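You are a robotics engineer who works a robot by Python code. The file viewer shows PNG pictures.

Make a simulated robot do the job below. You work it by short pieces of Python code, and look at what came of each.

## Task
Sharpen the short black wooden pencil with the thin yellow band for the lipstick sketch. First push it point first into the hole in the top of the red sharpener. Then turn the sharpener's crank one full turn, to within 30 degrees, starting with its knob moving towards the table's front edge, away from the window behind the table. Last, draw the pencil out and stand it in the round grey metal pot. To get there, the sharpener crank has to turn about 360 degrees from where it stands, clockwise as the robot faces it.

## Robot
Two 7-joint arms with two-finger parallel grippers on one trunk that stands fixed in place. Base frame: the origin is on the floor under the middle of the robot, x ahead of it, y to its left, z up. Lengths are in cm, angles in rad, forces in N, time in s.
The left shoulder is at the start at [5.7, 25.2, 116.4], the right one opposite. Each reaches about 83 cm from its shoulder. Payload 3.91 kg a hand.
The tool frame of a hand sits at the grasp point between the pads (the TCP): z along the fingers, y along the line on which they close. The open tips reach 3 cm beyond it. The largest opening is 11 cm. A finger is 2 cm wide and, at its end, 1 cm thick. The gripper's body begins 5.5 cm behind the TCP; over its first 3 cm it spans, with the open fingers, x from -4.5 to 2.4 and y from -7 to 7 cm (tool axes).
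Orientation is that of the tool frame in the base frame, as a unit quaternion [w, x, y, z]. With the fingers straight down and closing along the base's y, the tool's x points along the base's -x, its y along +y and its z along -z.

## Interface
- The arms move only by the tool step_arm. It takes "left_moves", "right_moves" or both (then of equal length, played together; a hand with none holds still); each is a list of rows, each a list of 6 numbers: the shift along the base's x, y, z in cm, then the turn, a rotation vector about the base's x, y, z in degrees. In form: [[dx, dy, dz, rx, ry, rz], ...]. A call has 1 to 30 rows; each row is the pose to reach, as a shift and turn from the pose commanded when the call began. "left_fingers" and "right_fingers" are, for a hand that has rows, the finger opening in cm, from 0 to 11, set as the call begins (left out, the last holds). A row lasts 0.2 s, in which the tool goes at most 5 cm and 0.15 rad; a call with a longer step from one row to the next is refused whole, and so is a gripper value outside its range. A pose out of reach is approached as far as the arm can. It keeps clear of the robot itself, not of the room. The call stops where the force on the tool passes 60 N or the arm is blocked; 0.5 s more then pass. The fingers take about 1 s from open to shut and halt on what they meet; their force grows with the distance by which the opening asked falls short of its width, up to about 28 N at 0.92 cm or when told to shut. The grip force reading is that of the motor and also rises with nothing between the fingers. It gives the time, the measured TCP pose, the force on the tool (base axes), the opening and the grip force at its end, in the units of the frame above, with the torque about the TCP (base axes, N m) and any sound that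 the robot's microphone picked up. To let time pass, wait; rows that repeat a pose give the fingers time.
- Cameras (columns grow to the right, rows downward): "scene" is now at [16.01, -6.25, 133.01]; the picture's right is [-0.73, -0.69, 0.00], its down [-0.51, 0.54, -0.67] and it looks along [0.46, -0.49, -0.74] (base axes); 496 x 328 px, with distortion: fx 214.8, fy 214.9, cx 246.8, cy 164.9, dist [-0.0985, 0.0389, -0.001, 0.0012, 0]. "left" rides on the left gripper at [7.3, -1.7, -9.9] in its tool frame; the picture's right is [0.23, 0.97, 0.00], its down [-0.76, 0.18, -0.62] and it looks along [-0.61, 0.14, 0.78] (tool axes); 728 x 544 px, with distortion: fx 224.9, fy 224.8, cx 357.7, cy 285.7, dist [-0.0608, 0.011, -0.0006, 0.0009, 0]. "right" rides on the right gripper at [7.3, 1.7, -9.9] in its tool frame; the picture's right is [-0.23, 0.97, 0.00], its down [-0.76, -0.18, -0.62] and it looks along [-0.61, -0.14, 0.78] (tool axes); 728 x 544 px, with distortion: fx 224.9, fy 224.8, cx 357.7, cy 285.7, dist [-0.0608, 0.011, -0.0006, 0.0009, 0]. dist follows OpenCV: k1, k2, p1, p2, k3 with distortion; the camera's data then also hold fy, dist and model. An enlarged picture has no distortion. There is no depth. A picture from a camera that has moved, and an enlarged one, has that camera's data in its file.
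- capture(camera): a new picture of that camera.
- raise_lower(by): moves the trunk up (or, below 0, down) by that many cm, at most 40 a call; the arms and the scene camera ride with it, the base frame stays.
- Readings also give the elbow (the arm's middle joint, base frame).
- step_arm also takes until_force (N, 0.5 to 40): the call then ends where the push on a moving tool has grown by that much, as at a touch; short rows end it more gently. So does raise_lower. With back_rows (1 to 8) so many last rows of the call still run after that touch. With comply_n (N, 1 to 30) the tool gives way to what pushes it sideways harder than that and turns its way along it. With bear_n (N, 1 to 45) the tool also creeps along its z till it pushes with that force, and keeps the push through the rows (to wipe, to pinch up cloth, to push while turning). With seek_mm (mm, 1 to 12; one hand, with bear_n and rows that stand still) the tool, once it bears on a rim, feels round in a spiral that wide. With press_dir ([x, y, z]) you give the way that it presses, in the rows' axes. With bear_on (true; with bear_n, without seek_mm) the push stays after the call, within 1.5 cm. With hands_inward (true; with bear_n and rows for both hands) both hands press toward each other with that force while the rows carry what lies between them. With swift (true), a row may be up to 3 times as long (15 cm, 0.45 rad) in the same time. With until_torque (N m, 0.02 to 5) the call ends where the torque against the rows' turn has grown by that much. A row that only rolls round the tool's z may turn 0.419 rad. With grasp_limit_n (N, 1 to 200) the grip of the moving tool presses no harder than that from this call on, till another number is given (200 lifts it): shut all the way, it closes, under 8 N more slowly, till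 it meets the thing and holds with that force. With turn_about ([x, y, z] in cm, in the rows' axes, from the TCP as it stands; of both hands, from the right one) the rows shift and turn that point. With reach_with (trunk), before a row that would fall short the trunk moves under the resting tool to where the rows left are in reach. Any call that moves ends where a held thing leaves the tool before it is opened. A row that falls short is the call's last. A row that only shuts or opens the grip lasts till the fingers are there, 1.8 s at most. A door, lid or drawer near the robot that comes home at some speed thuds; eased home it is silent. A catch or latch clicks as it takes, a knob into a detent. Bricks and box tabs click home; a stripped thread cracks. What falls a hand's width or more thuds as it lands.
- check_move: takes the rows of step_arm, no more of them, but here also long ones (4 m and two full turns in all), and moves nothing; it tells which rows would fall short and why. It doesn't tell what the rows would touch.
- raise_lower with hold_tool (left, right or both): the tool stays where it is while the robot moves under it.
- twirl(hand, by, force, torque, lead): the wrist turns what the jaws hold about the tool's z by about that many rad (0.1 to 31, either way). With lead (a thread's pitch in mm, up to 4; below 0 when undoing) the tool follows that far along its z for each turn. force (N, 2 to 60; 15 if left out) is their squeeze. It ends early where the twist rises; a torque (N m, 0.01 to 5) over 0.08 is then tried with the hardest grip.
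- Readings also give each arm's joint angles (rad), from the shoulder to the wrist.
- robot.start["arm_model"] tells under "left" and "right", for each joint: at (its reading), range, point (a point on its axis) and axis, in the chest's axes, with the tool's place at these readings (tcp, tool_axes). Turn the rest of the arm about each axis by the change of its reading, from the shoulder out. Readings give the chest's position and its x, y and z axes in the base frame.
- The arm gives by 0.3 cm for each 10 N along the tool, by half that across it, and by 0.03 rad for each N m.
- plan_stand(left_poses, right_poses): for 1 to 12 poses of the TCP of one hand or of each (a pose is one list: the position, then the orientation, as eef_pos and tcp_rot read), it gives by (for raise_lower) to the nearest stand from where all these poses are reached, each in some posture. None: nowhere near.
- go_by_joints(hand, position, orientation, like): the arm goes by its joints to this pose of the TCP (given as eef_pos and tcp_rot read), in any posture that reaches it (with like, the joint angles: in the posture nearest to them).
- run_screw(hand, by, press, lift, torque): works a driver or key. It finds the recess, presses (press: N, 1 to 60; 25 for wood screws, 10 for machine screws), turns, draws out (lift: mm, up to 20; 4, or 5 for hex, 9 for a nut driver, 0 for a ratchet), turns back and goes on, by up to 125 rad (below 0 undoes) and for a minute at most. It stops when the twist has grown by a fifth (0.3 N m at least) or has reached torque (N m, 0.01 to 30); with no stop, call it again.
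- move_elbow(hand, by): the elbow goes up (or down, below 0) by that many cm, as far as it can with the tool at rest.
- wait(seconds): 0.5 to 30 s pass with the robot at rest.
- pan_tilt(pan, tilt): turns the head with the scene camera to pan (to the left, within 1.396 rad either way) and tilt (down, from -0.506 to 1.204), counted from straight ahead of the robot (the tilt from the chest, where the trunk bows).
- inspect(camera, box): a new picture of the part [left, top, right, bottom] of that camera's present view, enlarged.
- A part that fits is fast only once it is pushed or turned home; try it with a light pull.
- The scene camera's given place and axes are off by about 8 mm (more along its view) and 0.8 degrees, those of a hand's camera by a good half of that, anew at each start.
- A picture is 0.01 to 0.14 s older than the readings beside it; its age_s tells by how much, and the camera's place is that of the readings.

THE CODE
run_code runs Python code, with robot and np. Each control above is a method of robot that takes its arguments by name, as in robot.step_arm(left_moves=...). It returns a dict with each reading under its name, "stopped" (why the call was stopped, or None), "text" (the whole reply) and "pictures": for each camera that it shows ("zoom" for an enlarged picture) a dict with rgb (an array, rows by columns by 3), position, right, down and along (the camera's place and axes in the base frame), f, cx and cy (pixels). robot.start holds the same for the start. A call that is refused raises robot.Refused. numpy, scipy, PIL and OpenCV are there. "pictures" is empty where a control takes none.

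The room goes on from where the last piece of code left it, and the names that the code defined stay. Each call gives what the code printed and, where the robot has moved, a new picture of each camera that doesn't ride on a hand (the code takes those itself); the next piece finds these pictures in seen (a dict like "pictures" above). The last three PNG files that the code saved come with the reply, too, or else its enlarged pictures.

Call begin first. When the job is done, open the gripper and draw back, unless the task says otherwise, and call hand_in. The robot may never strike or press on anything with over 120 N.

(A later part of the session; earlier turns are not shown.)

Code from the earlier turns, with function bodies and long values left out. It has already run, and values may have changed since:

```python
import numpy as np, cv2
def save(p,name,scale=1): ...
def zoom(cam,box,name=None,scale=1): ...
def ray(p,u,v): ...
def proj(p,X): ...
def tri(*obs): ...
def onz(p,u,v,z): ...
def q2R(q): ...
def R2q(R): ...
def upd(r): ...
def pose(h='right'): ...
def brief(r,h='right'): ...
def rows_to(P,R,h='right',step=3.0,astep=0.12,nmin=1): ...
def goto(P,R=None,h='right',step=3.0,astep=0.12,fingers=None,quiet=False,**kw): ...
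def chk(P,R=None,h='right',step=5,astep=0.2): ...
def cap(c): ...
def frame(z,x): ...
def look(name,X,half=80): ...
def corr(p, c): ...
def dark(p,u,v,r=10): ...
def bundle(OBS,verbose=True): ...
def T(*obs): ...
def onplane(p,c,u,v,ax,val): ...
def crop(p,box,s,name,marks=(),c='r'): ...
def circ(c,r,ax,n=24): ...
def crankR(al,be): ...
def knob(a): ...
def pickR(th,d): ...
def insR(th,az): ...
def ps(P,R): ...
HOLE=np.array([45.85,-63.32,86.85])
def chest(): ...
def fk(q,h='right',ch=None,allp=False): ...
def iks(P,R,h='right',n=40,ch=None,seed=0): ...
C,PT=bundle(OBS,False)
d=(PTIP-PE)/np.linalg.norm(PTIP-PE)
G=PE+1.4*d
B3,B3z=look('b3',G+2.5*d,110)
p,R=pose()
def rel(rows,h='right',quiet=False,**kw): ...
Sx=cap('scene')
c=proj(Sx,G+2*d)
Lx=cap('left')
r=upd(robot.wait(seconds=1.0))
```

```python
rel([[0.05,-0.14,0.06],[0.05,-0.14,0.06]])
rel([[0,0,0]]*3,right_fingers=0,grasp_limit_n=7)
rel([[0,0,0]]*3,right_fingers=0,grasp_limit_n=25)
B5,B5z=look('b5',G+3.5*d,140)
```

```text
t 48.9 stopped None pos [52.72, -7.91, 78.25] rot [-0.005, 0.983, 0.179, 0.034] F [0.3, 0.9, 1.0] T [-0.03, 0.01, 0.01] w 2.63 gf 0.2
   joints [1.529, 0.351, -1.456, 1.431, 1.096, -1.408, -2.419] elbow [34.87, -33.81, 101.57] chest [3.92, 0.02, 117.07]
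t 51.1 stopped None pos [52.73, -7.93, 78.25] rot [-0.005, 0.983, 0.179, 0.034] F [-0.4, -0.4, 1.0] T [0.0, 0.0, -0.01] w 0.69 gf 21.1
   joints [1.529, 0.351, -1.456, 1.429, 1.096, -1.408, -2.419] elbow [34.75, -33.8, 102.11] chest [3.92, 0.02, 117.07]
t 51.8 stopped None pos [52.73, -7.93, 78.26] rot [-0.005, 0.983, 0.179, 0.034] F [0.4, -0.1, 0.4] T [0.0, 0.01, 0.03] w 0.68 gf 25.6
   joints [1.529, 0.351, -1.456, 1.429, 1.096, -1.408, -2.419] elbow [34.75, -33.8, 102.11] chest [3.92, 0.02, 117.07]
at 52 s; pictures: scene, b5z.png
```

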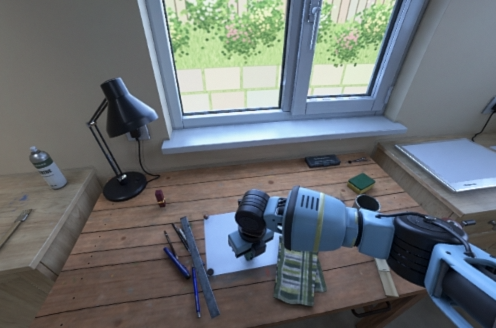

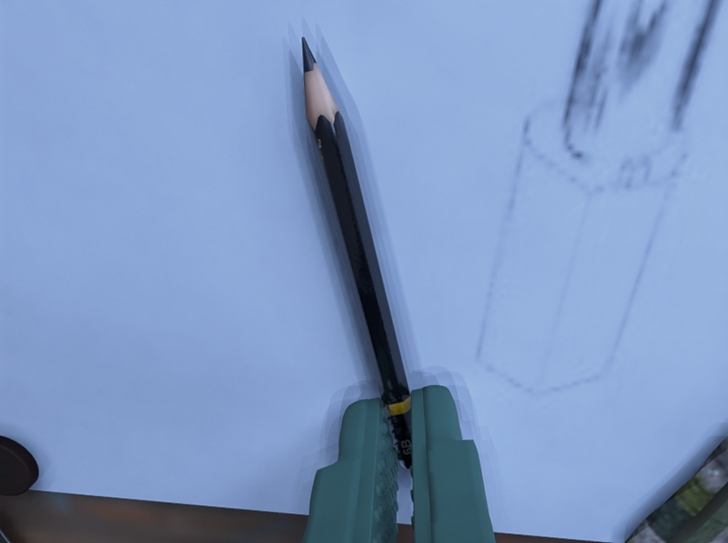

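```python
rel([[0,0,0.5],[0,0,1.2],[0,0,2.5],[0,0,4.5],[0,0,7],[0,0,10],[0,0,13],[0,0,15]])
def tool2w(t):
    p,R=pose(); return p+R.apply(t)
BOXP=None
B6,B6z=look('b6',tool2w([3.8,0,2.9]),140)
def intool(P,c,u,v):
    p,R=P['pose']; o,dd=ray(corr(P,C[c]),u,v); return R.inv().apply(o-p),R.inv().apply(dd)
print(B5z['cx'],B5z['cy'],B5z['f'],B6z['cx'],B6z['cy'],B6z['f'])
```

```text
t 53.9 stopped None pos [52.8, -7.95, 93.18] rot [-0.005, 0.983, 0.179, 0.034] F [0.1, -0.3, -0.6] T [0.01, 0.03, 0.02] w 0.68 gf 25.2
   joints [1.723, 0.391, -1.316, 1.599, 1.271, -1.672, -2.354] elbow [36.6, -35.44, 108.38] chest [3.92, 0.02, 117.06]
404.1 501.7 545.8 409.6 504.2 545.4
at 54 s; pictures: scene, b6z.png
```

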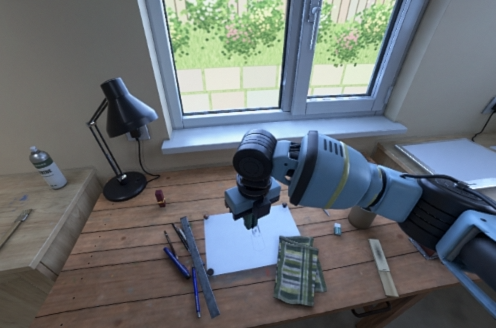

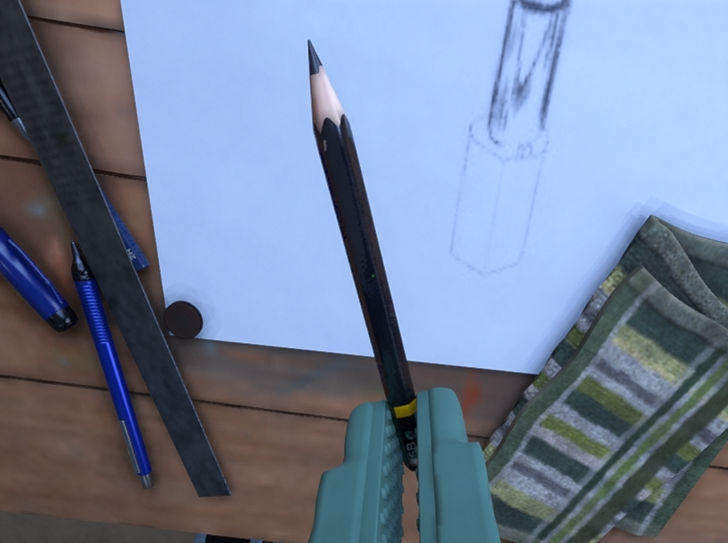

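```python
TIPT=np.array([8.35,0,3.33])
for az in (0,-20,-40,-60):
    R=insR(4,az); P=HOLE+[0,0,-3]-R.apply(TIPT)
    print(az,P.round(1))
    for mg,q,e in iks(P,R,n=25)[:5]: print('  ',round(mg,2),q.round(2),e.round(0))
```

```text
0 [ 43.1 -63.3  92.4]
   0.87 [-0.15  0.82  0.61  1.65 -0.68  0.34  1.62] [ -4. -51.  97.]
   0.87 [-0.26  0.93  0.57  1.65 -0.18  0.28  1.22] [ -4. -53. 100.]
   0.87 [-0.27  0.93  0.57  1.65 -0.15  0.28  1.19] [ -4. -53. 100.]
   0.87 [-0.27  0.94  0.57  1.65 -0.12  0.28  1.16] [ -4. -53. 101.]
   0.79 [ 0.34  0.39  0.93  1.65 -1.62  0.93  2.05] [  5. -40.  86.]
-20 [ 43.3 -62.4  92.4]
   0.64 [-0.37  1.02  0.45  1.87 -0.92 -0.42  2.06] [ -4. -54. 103.]
   0.64 [ 0.32  0.25  0.85  1.87  1.   -0.6  -0.67] [  4. -35.  84.]
   0.64 [ 0.65  1.7  -1.13  1.87  2.2   0.99 -0.47] [  7. -59. 118.]
   0.64 [ 0.04  0.53  0.63  1.87  0.68 -0.28 -0.02] [ -3. -44.  90.]
   0.64 [-0.08  0.68  0.56  1.87  0.08 -0.21  0.73] [ -4. -47.  93.]
-40 [ 43.8 -61.6  92.4]
   0.55 [-0.46  1.58  0.12  1.97 -0.52 -1.26  2.29] [  8. -58. 114.]
   0.55 [ 0.65  1.57 -0.99  1.97 -0.53 -1.26  2.28] [  8. -58. 114.]
   0.55 [ 0.28  1.57 -0.62  1.97 -0.53 -1.26  2.28] [  8. -58. 114.]
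   0.55 [ 0.09  0.55  0.43  1.97 -0.48 -0.64  1.08] [ -1. -44.  89.]
   0.55 [ 0.09  0.55  0.43  1.97 -0.48 -0.64  1.08] [ -1. -44.  89.]
-60 [ 44.5 -60.9  92.4]
   0.59 [ 0.29  0.53  0.23  1.92 -0.77 -1.08  1.21] [  5. -43.  88.]
   0.59 [ 0.24  0.8   0.04  1.92 -0.67 -1.28  1.45] [  4. -49.  93.]
   0.59 [ 0.36  0.31  0.38  1.92 -0.81 -0.91  1.01] [  7. -36.  85.]
   0.59 [ 0.37  0.3   0.39  1.92 -0.81 -0.9   1.  ] [  7. -36.  85.]
   0.57 [ 0.27  1.06 -0.19  1.92 -0.54 -1.44  1.69] [  6. -54.  99.]
at 54 s; pictures: none, as the robot has not moved
```

```python
goto([46,-28,101],frame([0,0,-1],[0.6,-0.8,0]))
goto([42,-45,103],frame([0.3,-0.1,-0.95],[-0.4,-0.9,0]))
goto([40,-55,105],frame([0.6,0,-0.8],[-1,0,0]))
RI=insR(4,5); PI=HOLE+[0,0,6]-RI.apply(TIPT); print(PI)
chk(PI,RI)
upd(robot.pan_tilt(pan=-0.95,tilt=0.62));
```

```text
t 56.6 stopped None pos [45.87, -27.85, 101.35] rot [-0.002, 0.894, -0.448, -0.001] F [0.2, -0.4, -0.1] T [0.02, -0.02, -0.01] w 0.68 gf 25.6
   joints [1.752, 0.96, -1.147, 1.97, 1.532, -1.827, -1.236] elbow [26.54, -50.86, 112.29] chest [4.0, 0.02, 116.99]
t 59.0 stopped None pos [42.2, -45.17, 102.79] rot [0.099, -0.541, 0.826, -0.126] F [0.4, 1.1, 0.7] T [-0.04, -0.03, 0.0] w 0.68 gf 25.7
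   joints [1.606, 1.531, -1.025, 2.145, 1.386, -1.518, -0.557] elbow [9.86, -58.03, 116.34] chest [3.99, 0.02, 116.99]
t 61.5 stopped None pos [40.12, -54.97, 105.06] rot [0.314, 0.003, 0.949, 0.003] F [-0.3, 0.8, 0.4] T [-0.03, 0.01, -0.03] w 0.68 gf 25.5
   joints [1.7, 1.911, -1.223, 2.068, 1.567, -0.953, 0.218] elbow [-1.8, -57.51, 119.84] chest [4.0, 0.05, 116.89]
[ 43.1210026  -63.55875634 101.41194888]
every row is in reach
at 63 s; pictures: scene
```

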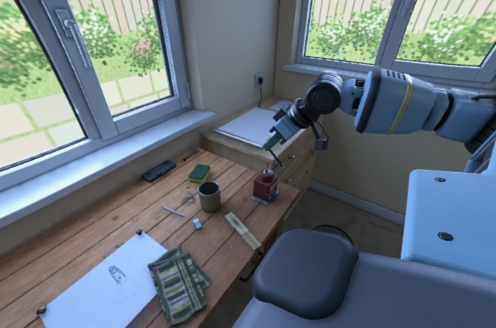

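```python
goto(PI,RI)
chk(PI+[0,0,-12],RI,step=1.5)
def slook(X,name,hw=42,sc=2):
    Sx=cap('scene'); c=proj(corr(Sx,C['s']),X)
    z=zoom('scene',[int(c[0]-hw),int(c[1]-hw*0.66),int(c[0]+hw),int(c[1]+hw*0.66)],name,sc); z['pose']=pose(); return z
D1,D1z=look('d1',HOLE+[0,0,6],150)
E1=slook(HOLE+[0,0,7],'e1.png')
```

```text
t 65.1 stopped None pos [42.79, -63.5, 101.39] rot [0.682, -0.028, 0.73, 0.03] F [-0.3, 0.5, 0.3] T [-0.02, 0.0, 0.01] w 0.68 gf 25.8
   joints [2.77, 2.166, -2.292, 1.742, 2.475, -0.374, -1.311] elbow [-4.59, -53.79, 102.81] chest [4.02, 0.06, 116.89]
right hand would fall short: row 7, 8 (row 7: joint 1, 3 at its end (1 is at the shoulder); short by 1.1 cm and 0.0 rad; another posture of the arm reaches the last pose; with reach_with the robot looks for a place from which the rows are in reach)
at 65 s; pictures: scene, d1z.png, e1.png
```

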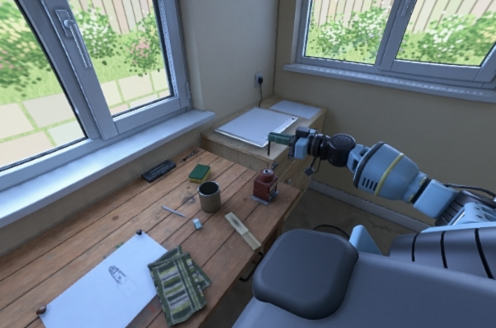

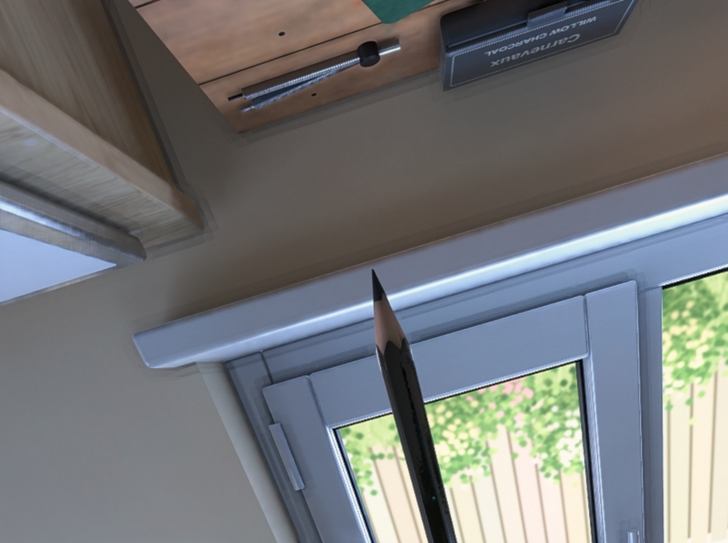

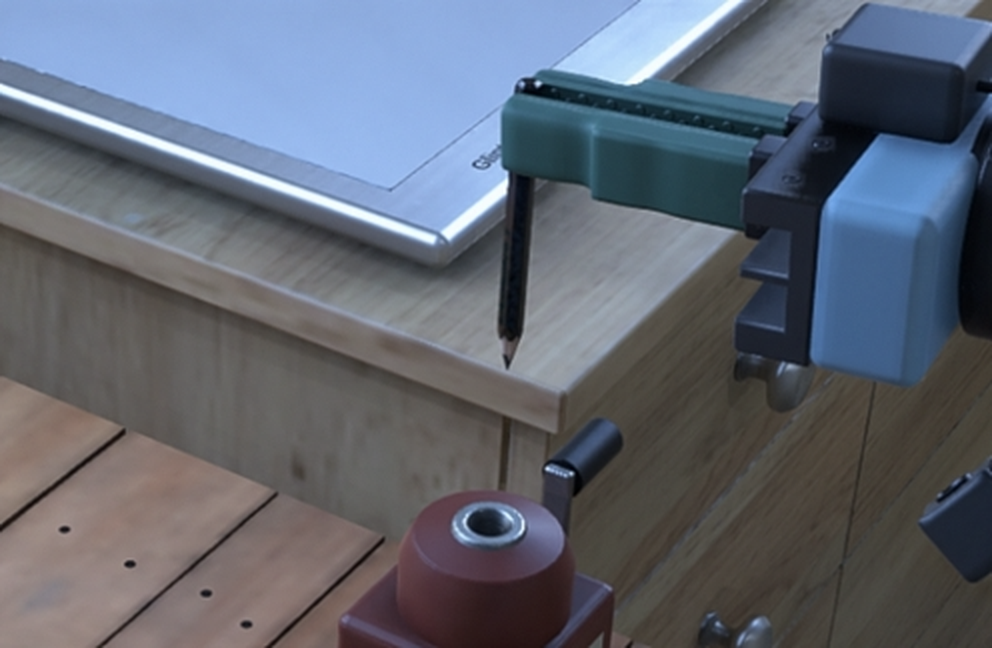

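```python
r=upd(robot.raise_lower(by=-12,hold_tool='both')); print(r['text'])
chk(PI+[0,0,-13],RI,step=1.5)
```

```text
t: 67.2
left_eef_pos: [29.89, 27.05, 116.09]
left_tcp_rot: [0.0, -0.001, 1.0, 0.0]
left_force: [0.9, 0.3, 1.5]
left_wrist_torque: [0.02, -0.05, -0.02]
left_grip_width: 10.99
left_grip_force: 0.0
left_joint angles: [2.871, 1.049, -1.377, 2.135, -0.742, 2.011, -1.822]
left_elbow: [21.34, 52.4, 120.02]
left hand out of reach, approached as far as the arm can: row 1
right_eef_pos: [42.81, -63.5, 101.42]
right_tcp_rot: [0.685, -0.032, 0.727, 0.032]
right_force: [0.4, 0.5, -0.7]
right_wrist_torque: [-0.03, 0.01, 0.02]
right_grip_width: 0.68
right_grip_force: 25.7
right_joint angles: [2.552, 2.103, -1.887, 1.848, 2.478, -0.363, -1.086]
right_elbow: [-5.18, -55.31, 99.79]
trunk travel left (down, up): [-32.9, 18.5]
chest position: [5.93, -0.04, 107.73]
chest axes: [[0.848, 0.0, -0.5301], [0.0, 1.0, 0.0], [0.5301, 0.0, 0.848]]
head pan, tilt: [-0.948, 0.62]
every row is in reach
at 67 s; pictures: scene
```

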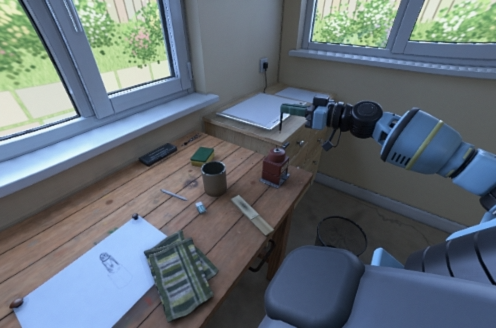

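```python
goto(HOLE+[0,0,1.2]-RI.apply(TIPT),RI,step=1.5)
print('tip',tool2w(TIPT))
D2,D2z=look('d2',HOLE+[0,0,1.5],110)
E2=slook(HOLE+[0,0,5],'e2.png',hw=42)
```

```text
t 68.7 stopped None pos [43.06, -63.5, 96.6] rot [0.678, -0.029, 0.734, 0.027] F [0.5, -1.1, -0.2] T [0.04, 0.02, -0.03] w 0.68 gf 25.0
   joints [2.677, 2.135, -2.066, 1.824, 2.482, -0.351, -1.194] elbow [-5.14, -54.67, 97.36] chest [5.94, -0.04, 107.72]
tip [ 45.70980504 -63.28683133  88.01253865]
at 69 s; pictures: scene, d2z.png, e2.png
```

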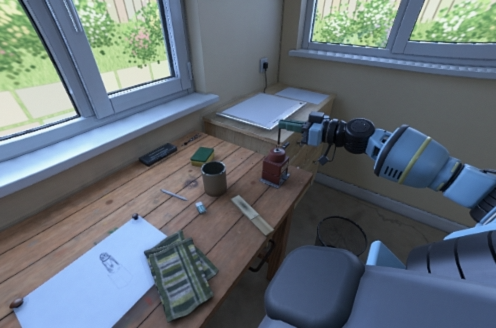

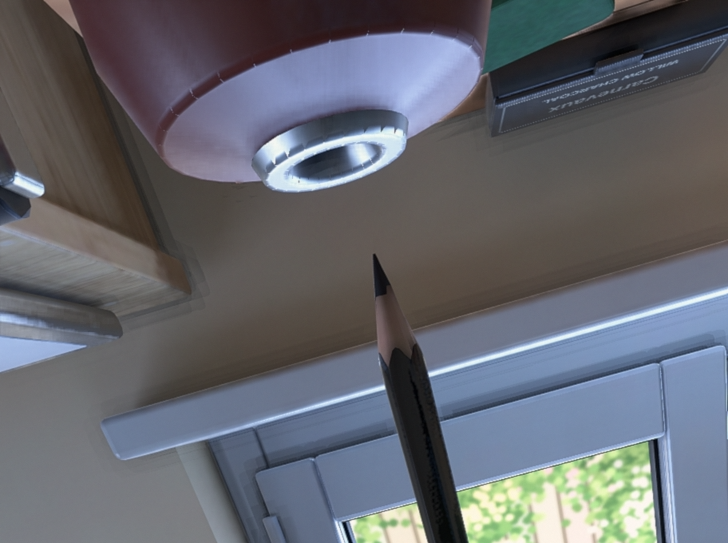

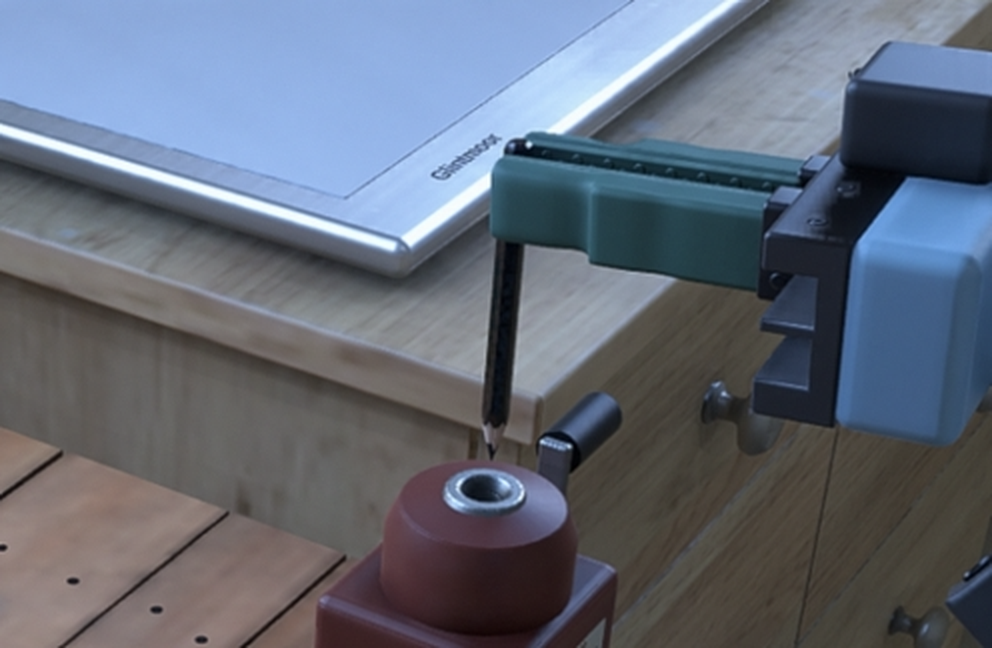

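```python
h=T((D2z,336,162,'r'),(E2,485/2,489/2,'s')); t=T((D2z,375,253,'r'),(E2,491/2,460/2,'s'))
print(h,t,t[0]-h[0])
def line3(o1,o2):
    ns=[]
    for p,c,a,b in (o1,o2):
        q=corr(p,C[c]); n=np.cross(ray(q,*a)[1],ray(q,*b)[1]); ns.append(n/np.linalg.norm(n))
    v=np.cross(*ns); v/=np.linalg.norm(v); return v*np.sign(v[2])
ax=line3((D2z,'r',(375,253),(442,540)),(E2,'s',(491/2,460/2),(510/2,245/2))); print('pencil axis',ax,np.degrees(ax[:2]))
p,R=pose(); print('tool-pred axis',-R.apply([np.cos(np.radians(4)),0,np.sin(np.radians(4))]))
print('tip in tool',R.inv().apply(t[0]-p))
```

```text
(array([ 45.76, -63.27,  86.76]), [0.05, 0.05]) (array([ 45.55, -63.03,  87.92]), [0.05, 0.05]) [-0.21  0.24  1.16]
pencil axis [ 0.02558767 -0.02597494  0.99933507] [ 1.46606539 -1.48825432]
tool-pred axis [9.44790422e-03 4.37506198e-04 9.99955272e-01]
tip in tool [8.45333547 0.26864989 3.19880395]
at 69 s; pictures: none, as the robot has not moved
```

```python
def edgefit(p,a,b,w=5,pol=0):
    g=cv2.GaussianBlur(np.asarray(p['rgb']).astype(np.float32).mean(2),(0,0),0.8)
    a=np.array(a,float);b=np.array(b,float);t=(b-a)/np.linalg.norm(b-a);n=np.array([t[1],-t[0]]);pts=[]
    from scipy.ndimage import map_coordinates as mc
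    for s in np.linspace(0,1,30):
        c=a+(b-a)*s; o=np.arange(-w,w+.01,0.1); P=c+o[:,None]*n
        v=np.gradient(mc(g,[P[:,1],P[:,0]],order=3,mode='nearest')); v=np.abs(v) if pol==0 else v*pol
        pts.append(o[np.argmax(v)])
    s=np.linspace(0,1,30);pts=np.array(pts);k=np.polyfit(s,pts,1)
    for _ in range(3):
        e=np.abs(pts-np.polyval(k,s)); m=e<=max(0.4,np.percentile(e,70)); k=np.polyfit(s[m],pts[m],1)
    return a+n*k[1], b+n*(k[0]+k[1]), float(np.std((pts-np.polyval(k,s))[m]))
def lean(p,c,a,b):
    q=corr(p,C[c]); n=np.cross(ray(q,*a)[1],ray(q,*b)[1]); n/=np.linalg.norm(n); return n.round(3),round(float(np.degrees(n[2])),2)
for a,b in [((637,290),(662,530)),((583,365),(605,535)),((200,368),(290,538)),((310,378),(368,535))]:
    a2,b2,e=edgefit(D1z,a,b,6); print(a2.round(1),b2.round(1),round(e,2),lean(D1z,'r',a2,b2))
for a,b in [((381,370),(421,535)),((416,365),(452,530))]:
    a2,b2,e=edgefit(D1z,a,b,6); print('pencil',a2.round(1),b2.round(1),round(e,2),lean(D1z,'r',a2,b2))
for a,b in [((384,375),(421,535)),((426,370),(465,535))]:
    a2,b2,e=edgefit(D2z,a,b,6); print('pencil',a2.round(1),b2.round(1),round(e,2),lean(D2z,'r',a2,b2))
for a,b in [((241.5,205),(248,124)),((254.5,205),(262,124))]:
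    a2,b2,e=edgefit(E2,a,b,3); print('pencil s',a2.round(1),b2.round(1),round(e,2),lean(E2,'s',a2,b2))
```

```text
[633.9 290.3] [664.3 529.8] 1.79 (array([ 0.324, -0.94 ,  0.107]), 6.15)
[582.6 365. ] [597.2 536. ] 0.09 (array([ 0.245, -0.969,  0.003]), 0.15)
[197.3 369.4] [296.7 534.4] 1.94 (array([-0.331, -0.931,  0.152]), 8.71)
[309.7 378.1] [369.5 534.5] 0.86 (array([-0.192, -0.981,  0.04 ]), 2.29)
pencil [380.9 370. ] [425.4 533.9] 0.09 (array([-0.079, -0.997, -0.003]), -0.18)
pencil [414.3 365.4] [453.6 529.6] 0.07 (array([-0.023, -1.   , -0.003]), -0.18)
pencil [382.1 375.4] [425.2 534. ] 0.11 (array([-0.082, -0.997,  0.002]), 0.1)
pencil [426.6 369.9] [466.1 534.7] 0.09 (array([-0.026, -1.   ,  0.002]), 0.13)
pencil s [240.5 204.9] [247.4 124. ] 0.07 (array([-0.896, -0.443,  0.011]), 0.61)
pencil s [254.1 205. ] [261.6 124. ] 0.06 (array([-0.902, -0.432,  0.012]), 0.67)
at 69 s; pictures: none, as the robot has not moved
```

```python
TIPT=np.array([8.45,0.1,3.25])
off=pose()[1].apply(TIPT)
rel([[0.1,-0.12,-0.4,0,-0.3,0],[0.21,-0.24,-0.9,0,-0.55,0],[0.21,-0.24,-0.9,0,-0.55,0]],turn_about=[float(x) for x in off])
D3,D3z=look('d3',HOLE+[0,0,1.5],110)
E3=slook(HOLE+[0,0,5],'e3.png',hw=42)
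```

```text
t 69.5 stopped None pos [43.15, -63.8, 95.88] rot [0.683, -0.03, 0.729, 0.026] F [-1.2, 1.1, 0.0] T [-0.01, -0.02, -0.02] w 0.68 gf 25.7
   joints [2.735, 2.147, -2.114, 1.806, 2.489, -0.363, -1.234] elbow [-4.44, -54.42, 96.34] chest [5.94, -0.04, 107.73]
at 70 s; pictures: scene, d3z.png, e3.png
```

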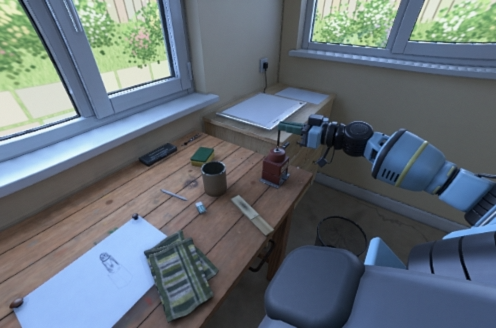

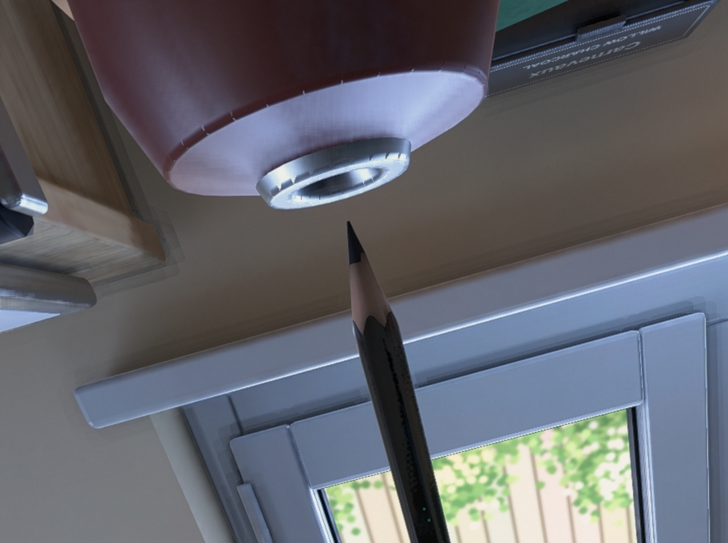

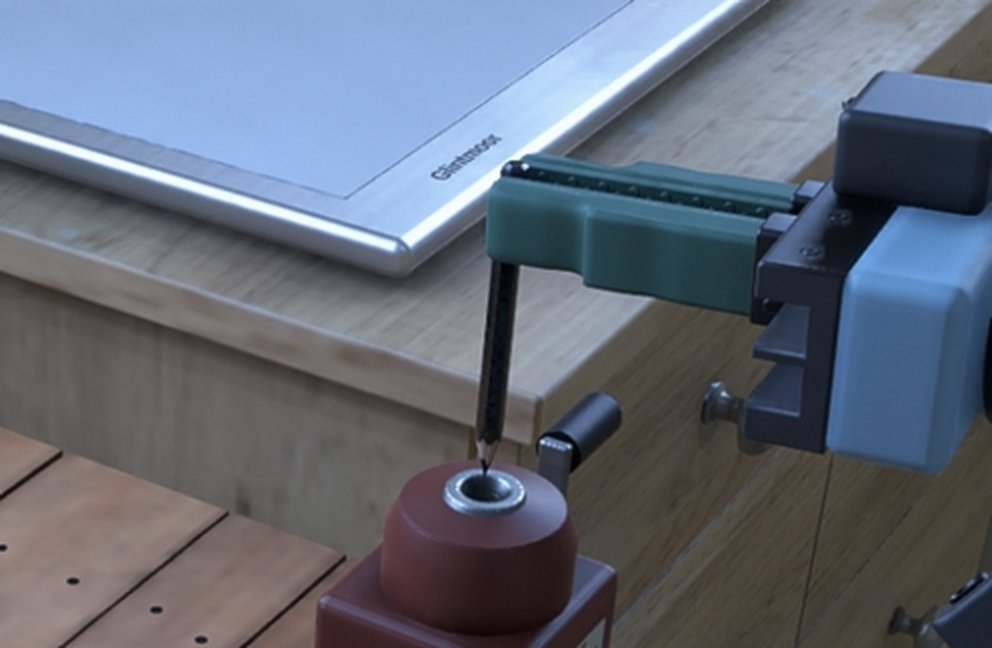

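```python
r=rel([[0,0,-0.2*i] for i in range(1,13)],until_force=4)
print(tool2w(TIPT))
D4,D4z=look('d4',HOLE+[0,0,1.5],110)
E4=slook(HOLE+[0,0,3],'e4.png',hw=42)
```

```text
t 72.4 stopped None pos [43.21, -63.81, 93.31] rot [0.682, -0.03, 0.73, 0.027] F [-0.2, 0.3, -0.1] T [0.03, 0.0, 0.02] w 0.68 gf 25.5
   joints [2.817, 2.176, -2.201, 1.773, 2.491, -0.384, -1.297] elbow [-4.2, -53.99, 94.56] chest [5.94, -0.03, 107.73]
[ 45.86242034 -63.50806413  84.65849718]
at 72 s; pictures: scene, d4z.png, e4.png
```

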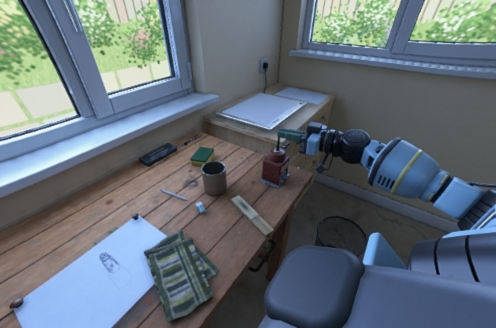

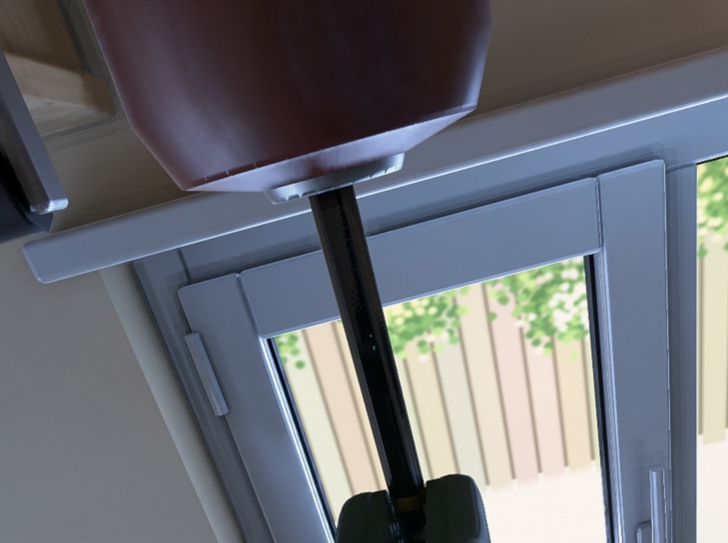

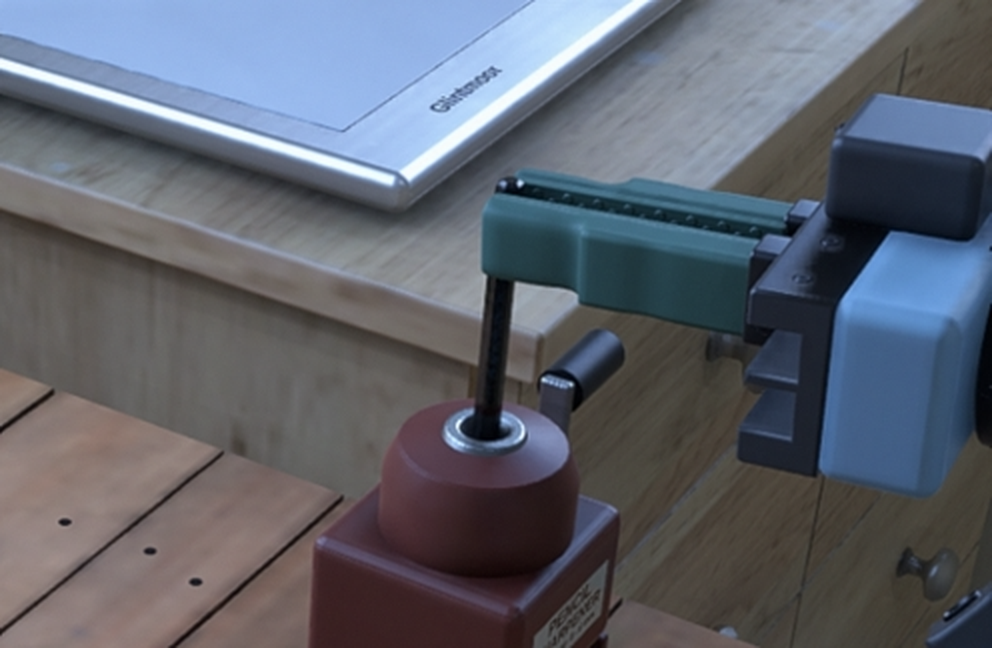

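```python
print(robot.check_move(right_moves=[[0,0,-1.0*i,0,0,0] for i in range(1,6)])['text'])
r=rel([[0,0,-0.15*i] for i in range(1,31)],until_force=4)
print(tool2w(TIPT))
r=upd(robot.wait(seconds=0.6)); brief(r)
D5,D5z=look('d5',HOLE+[0,0,1.5],110)
E5=slook(HOLE+[0,0,3],'e5.png',hw=42)
```

```text
every row is in reach
t 74.9 stopped stopped in row 10 (right hand): the force on the tool changed by as much as was asked; the commanded pose now lies on the row's line, as far along as the tool got pos [43.26, -63.95, 92.17] rot [0.682, -0.03, 0.73, 0.027] F [-0.3, 1.8, 0.2] T [0.04, 0.03, -0.01] w 0.68 gf 25.8
   joints [2.855, 2.19, -2.241, 1.759, 2.489, -0.393, -1.325] elbow [-4.16, -53.3, 93.56] chest [5.93, -0.03, 107.72]
[ 45.91242034 -63.64806413  83.51849718]
t 75.5 stopped None pos [43.26, -63.95, 92.17] rot [0.682, -0.03, 0.73, 0.027] F [-1.1, 0.9, 0.6] T [0.04, 0.03, 0.03] w 0.68 gf 25.0
   joints [2.855, 2.19, -2.241, 1.759, 2.489, -0.393, -1.323] elbow [-4.2, -53.56, 93.95] chest [5.93, -0.03, 107.73]
at 76 s; pictures: scene, d5z.png, e5.png
```

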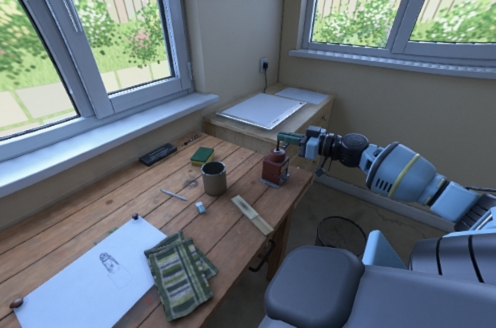

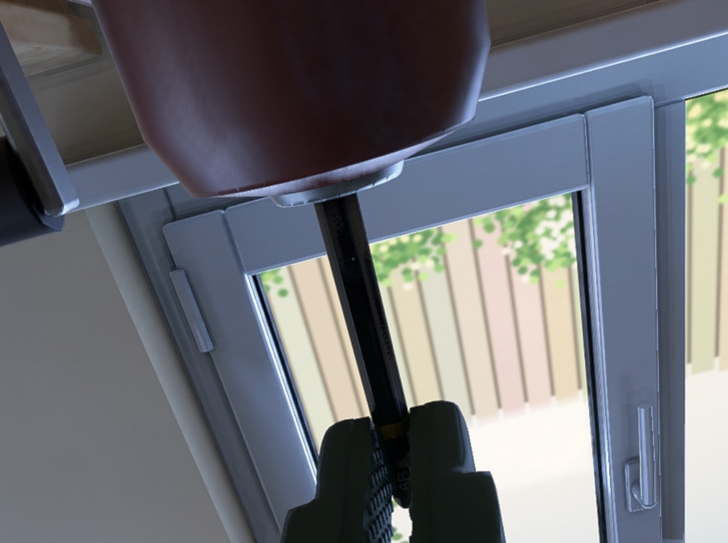

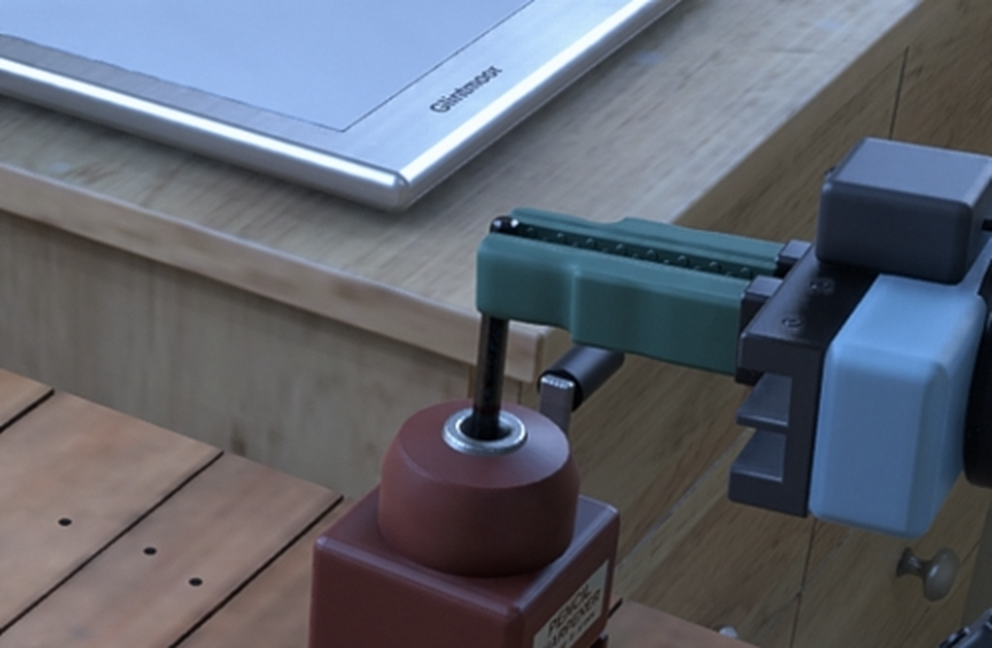

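```python
for i in range(10):
    r=rel([[0,0.02 if i<2 else 0,-0.07]]*4,quiet=True)
    print(i,r['right_eef_pos'],r['right_force'],r['right_wrist_torque'],r['right_grip_width'],r['stopped'],[l for l in r['text'].split('\n') if 'sound' in l or 'click' in l])
    if r['right_force'][2]>9: break
D6,D6z=look('d6',HOLE+[0,0,1.5],110)
E6=slook(HOLE+[0,0,3],'e6.png',hw=42)
```

```text
0 [43.25, -63.93, 92.16] [-0.7, 0.5, 2.7] [0.03, -0.06, 0.0] 0.68 None []
1 [43.23, -63.91, 92.15] [-0.4, -0.3, 4.4] [-0.01, -0.07, 0.0] 0.68 None []
2 [43.21, -63.9, 92.14] [-0.6, 0.2, 6.6] [-0.03, -0.16, 0.03] 0.68 None []
3 [43.21, -63.92, 92.14] [-1.0, 0.2, 9.0] [0.02, -0.12, 0.03] 0.68 None []
4 [43.25, -63.91, 92.14] [-2.5, 0.5, 8.2] [0.03, -0.04, 0.03] 0.68 None []
5 [43.24, -63.91, 92.14] [-2.4, -0.1, 8.7] [0.02, -0.1, 0.0] 0.68 None []
6 [43.24, -63.92, 92.14] [-1.2, -0.5, 7.2] [0.07, -0.15, 0.04] 0.68 None []
7 [43.19, -63.81, 92.08] [-1.1, -0.1, 9.9] [-0.03, -0.25, 0.04] 0.68 None []
at 83 s; pictures: scene, d6z.png, e6.png
```

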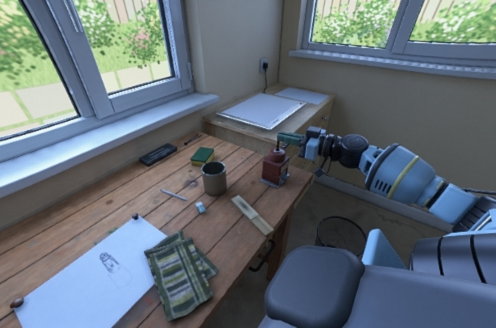

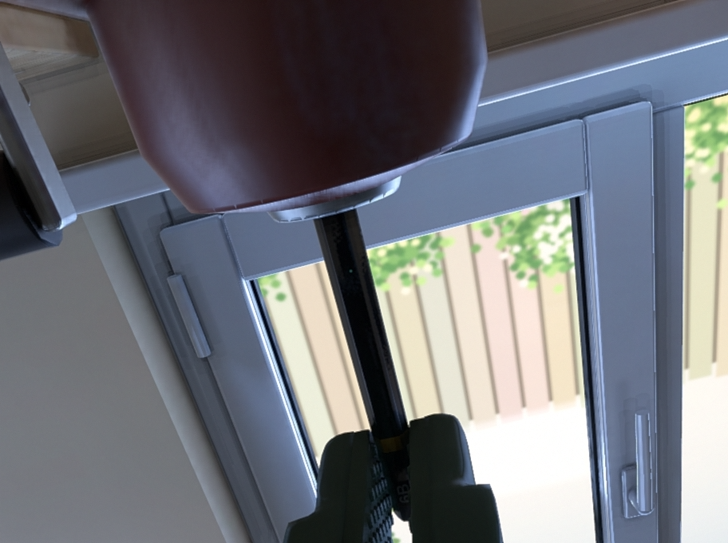

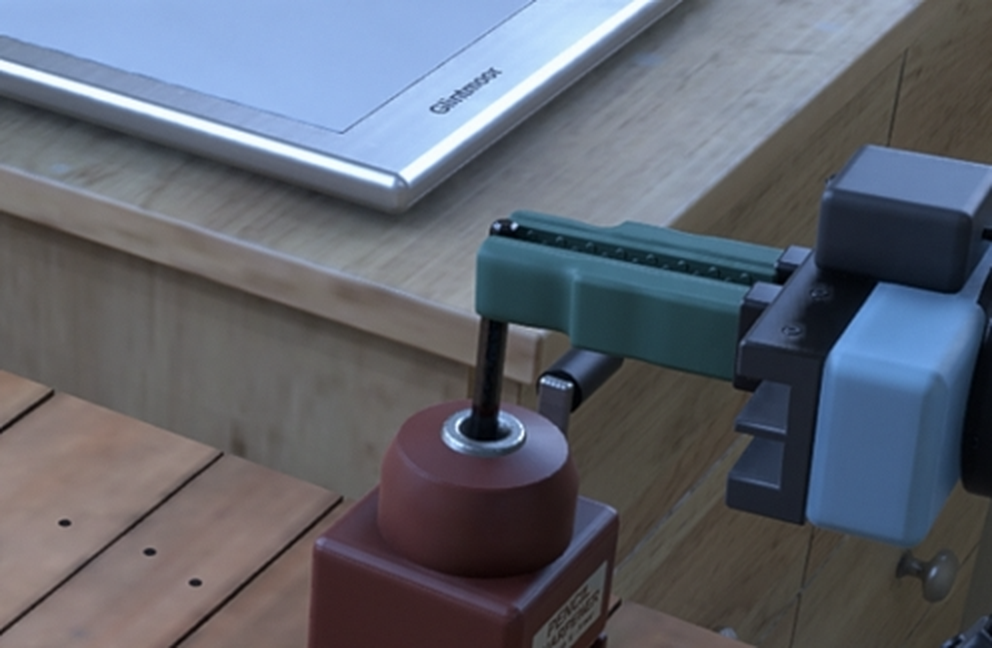

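```python
for i in range(6):
    r=rel([[0,0,0.1]]*3,quiet=True); print(r['right_eef_pos'],r['right_force'])
    if r['right_force'][2]<2.5: break
rel([[0,0,0]]*4,right_fingers=3.0)
rel([[-1,-0.09,0],[-2.5,-0.2,0.3],[-4.5,-0.4,1],[-6,-0.5,2]])
D7,D7z=look('d7',HOLE+[0,0,3],110)
E7=slook(HOLE+[0,0,3],'e7.png',hw=42)
```

```text
[43.2, -63.79, 92.09] [-0.1, -0.9, 9.1]
[43.21, -63.79, 92.09] [0.5, -1.0, 6.0]
[43.22, -63.79, 92.1] [0.8, -0.1, 4.2]
[43.24, -63.79, 92.11] [0.7, 0.2, 2.9]
[43.33, -63.77, 92.22] [-0.6, 0.6, 2.9]
[43.33, -63.76, 92.23] [0.0, 0.2, 0.1]
t 88.1 stopped None pos [43.33, -63.78, 92.27] rot [0.683, -0.03, 0.73, 0.026] F [1.2, 0.2, -1.4] T [-0.03, 0.0, 0.01] w 2.95 gf 0.0
   joints [2.857, 2.192, -2.241, 1.761, 2.484, -0.391, -1.321] elbow [-4.41, -53.8, 93.64] chest [5.87, -0.01, 107.75]
t 89.4 stopped None pos [37.34, -64.44, 94.11] rot [0.682, -0.03, 0.731, 0.026] F [0.6, 0.1, -0.4] T [0.01, -0.01, -0.02] w 2.95 gf 0.1
   joints [2.716, 2.321, -2.044, 1.843, 2.464, -0.503, -1.272] elbow [-9.26, -51.37, 94.29] chest [5.88, -0.02, 107.74]
at 89 s; pictures: scene, d7z.png, e7.png
```

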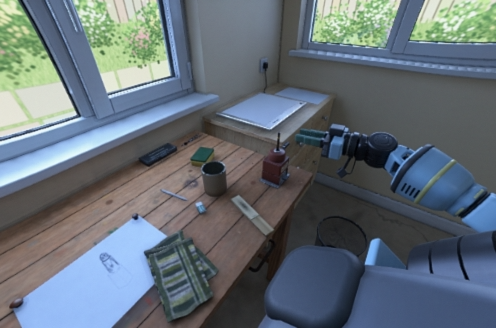

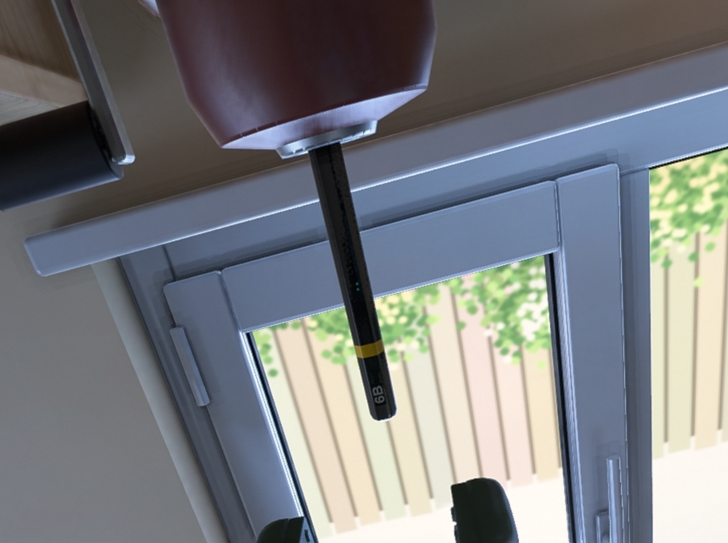

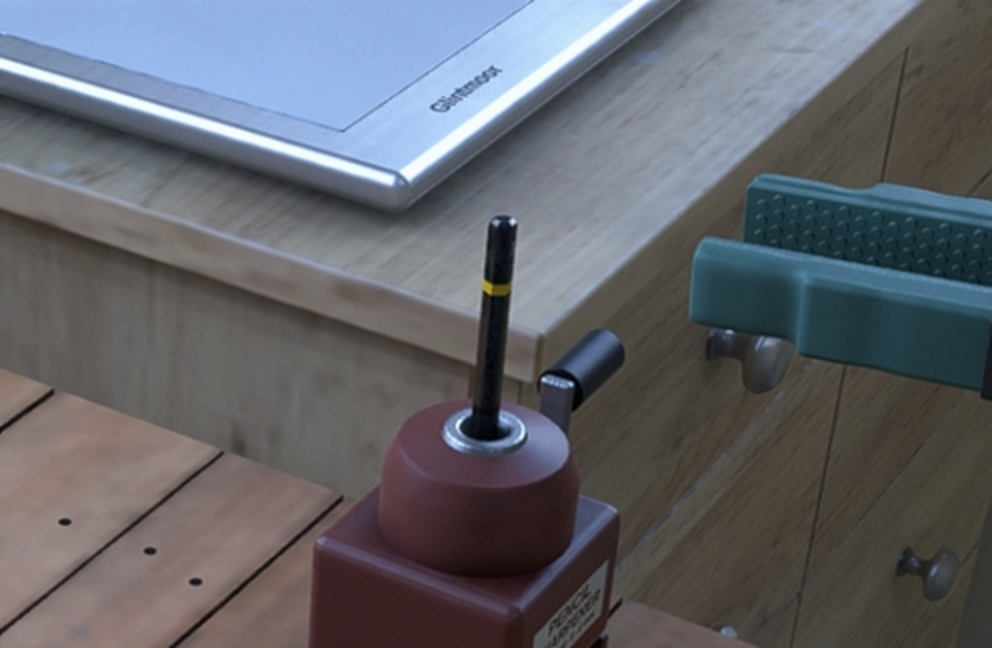

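```python
goto([33,-65,102],RI)
r=upd(robot.raise_lower(by=-9,hold_tool='right')); brief(r); brief(r,'left'); print(r['chest axes'])
for al,be in [(20,15),(28,15)]:
    Rc=crankR(al,be); z=Rc.as_matrix()[:,2]
    for a in (0,180,270):
        o=iks(knob(np.radians(a))-1.8*z,Rc,n=14)
        print(al,be,a,len(o))
        for mg,q,e in o[:3]: print('    ',round(mg,2),q.round(2),e.round(0))
```

```text
t 90.7 stopped None pos [32.97, -64.87, 102.06] rot [0.682, -0.032, 0.73, 0.029] F [-0.5, -0.4, 0.7] T [0.02, 0.03, -0.02] w 2.95 gf 0.0
   joints [2.508, 2.354, -1.731, 1.911, 2.498, -0.588, -1.108] elbow [-11.77, -50.9, 98.17] chest [6.01, -0.03, 107.57]
t 92.8 stopped None pos [33.09, -64.87, 102.14] rot [0.683, -0.033, 0.729, 0.03] F [-0.2, -0.2, 1.0] T [0.0, 0.02, 0.02] w 2.95 gf 0.0
   joints [2.409, 2.328, -1.442, 1.906, 2.532, -0.635, -0.941] elbow [-11.05, -51.34, 94.46] chest [7.61, -0.14, 99.31]
t 92.8 stopped None pos [29.97, 27.14, 107.08] rot [0.0, -0.001, 1.0, 0.0] F [-0.9, -0.5, 0.1] T [0.01, 0.01, 0.03] w 10.99 gf 0.0
   joints [2.936, 1.07, -1.326, 2.183, -0.705, 2.011, -1.775] elbow [22.46, 52.8, 111.05] chest [7.61, -0.14, 99.31]
[[0.8011, 0.0, -0.5985], [0.0, 1.0, 0.0], [0.5985, 0.0, 0.8011]]
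20 15 0 8
     0.69 [ 0.43  1.86 -0.09  1.03 -0.75  1.32  0.91] [ 14. -57. 107.]
     0.61 [ 0.39  1.96 -0.22  1.03 -0.56  1.26  0.83] [ 15. -56. 109.]
     0.51 [ 0.24  1.67  0.47  1.03  2.01 -1.49 -2.1 ] [ 14. -58. 101.]
20 15 180 6
     0.7 [ 0.    1.63  0.5   1.06 -1.05  1.31  0.96] [ 13. -58.  99.]
     0.67 [-0.38  1.61  0.93  1.06 -1.1   1.33  0.98] [ 13. -59.  98.]
     0.56 [ 0.26  1.73  0.05  1.06  2.3  -1.21 -2.25] [ 14. -58. 102.]
20 15 270 9
     0.69 [-0.18  1.83  0.54  0.88 -0.83  1.32  0.9 ] [ 18. -57. 103.]
     0.38 [ 1.63  1.32 -0.59  0.88 -1.54  1.63  1.03] [ 19. -57.  95.]
     0.31 [ 1.53  1.26 -0.34  0.88  1.46 -1.7  -2.11] [ 20. -57.  93.]
28 15 0 6
     0.68 [ 1.05  1.69 -0.41  1.13 -1.    1.33  0.98] [ 11. -59. 102.]
     0.55 [-0.34  1.53  1.2   1.13 -1.22  1.45  1.04] [ 11. -59.  98.]
     0.51 [ 0.33  1.5   0.6   1.13  1.84 -1.5  -2.09] [ 11. -59.  97.]
28 15 180 9
     0.86 [ 1.18  1.65 -0.74  1.15 -0.92  1.15  0.88] [ 11. -59. 100.]
     0.48 [ 0.65  1.27  0.41  1.15  1.59 -1.52 -2.13] [ 12. -58.  89.]
     0.39 [ 0.76  1.19  0.45  1.15  1.44 -1.62 -2.14] [ 13. -57.  87.]
28 15 270 8
     0.75 [ 0.16  1.81  0.12  1.   -0.66  1.14  0.81] [ 16. -58. 104.]
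     0.62 [ 1.55  1.46 -0.73  1.   -1.26  1.39  0.99] [ 15. -58.  96.]
     0.61 [ 0.15  1.96 -0.15  1.   -0.32  1.07  0.66] [ 18. -56. 107.]
at 93 s; pictures: scene
```

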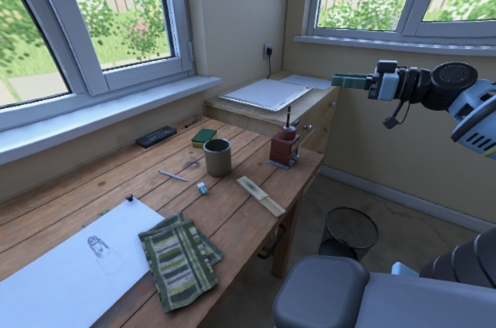

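```python
RC=crankR(18,15); zc=RC.as_matrix()[:,2]
K0=knob(0)-1.8*zc; print(K0, K0-7*zc)
r=chk([37,-72,99],RC)
if 'every row' in r['text']:
    goto([37,-72,99],RC)
    chk(K0-7*zc,RC)
```

```text
[ 45.36272251 -70.46587428  87.33357009] [ 43.27331004 -72.2776076   93.76412045]
every row is in reach
t 96.2 stopped None pos [36.77, -71.61, 99.03] rot [0.224, -0.687, 0.691, -0.018] F [0.6, -0.1, -0.7] T [0.02, 0.02, -0.03] w 2.95 gf 0.1
   joints [2.239, 1.557, -0.867, 1.009, 1.632, -2.026, -1.991] elbow [12.0, -58.45, 99.7] chest [7.63, 0.01, 99.0]
  ! right hand out of reach, approached as far as the arm can: row 15 (row 15: joint 6 at its end (1 is at the shoulder); short by 0.4 cm and 0.07 rad)
every row is in reach
at 96 s; pictures: scene
```

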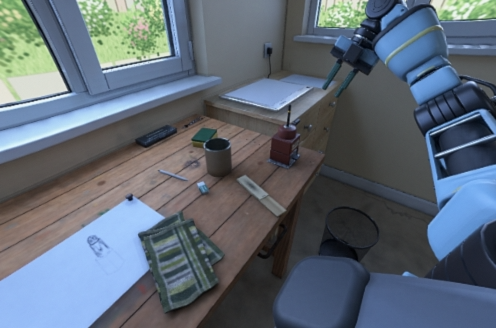

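```python
r=upd(robot.move_elbow(hand='right',by=8)); brief(r)
r=chk(K0-7*zc,RC)
if 'every row' in r['text']:
    goto(K0-7*zc,RC,fingers=3.5,step=2)
    F1,F1z=look('f1',knob(0)+[0,2,0],110)
    E8=slook(knob(0)+[0,2,5],'e8.png',hw=60)
```

```text
t 96.7 stopped None pos [36.73, -71.61, 99.04] rot [0.226, -0.685, 0.692, -0.017] F [0.4, 0.2, -0.1] T [0.01, 0.03, 0.0] w 2.95 gf 0.1
   joints [2.239, 1.559, -0.867, 1.011, 1.634, -2.026, -1.99] elbow [12.0, -58.45, 99.7] chest [7.61, 0.01, 99.01]
every row is in reach
t 98.2 stopped None pos [43.43, -72.31, 93.62] rot [-0.2, 0.709, -0.676, 0.017] F [0.3, -0.7, 1.1] T [0.03, 0.02, -0.01] w 3.46 gf 0.1
   joints [2.159, 1.408, -0.909, 0.848, 1.555, -1.899, -2.121] elbow [16.9, -57.69, 99.3] chest [7.6, 0.01, 99.01]
at 98 s; pictures: scene, f1z.png, e8.png
```

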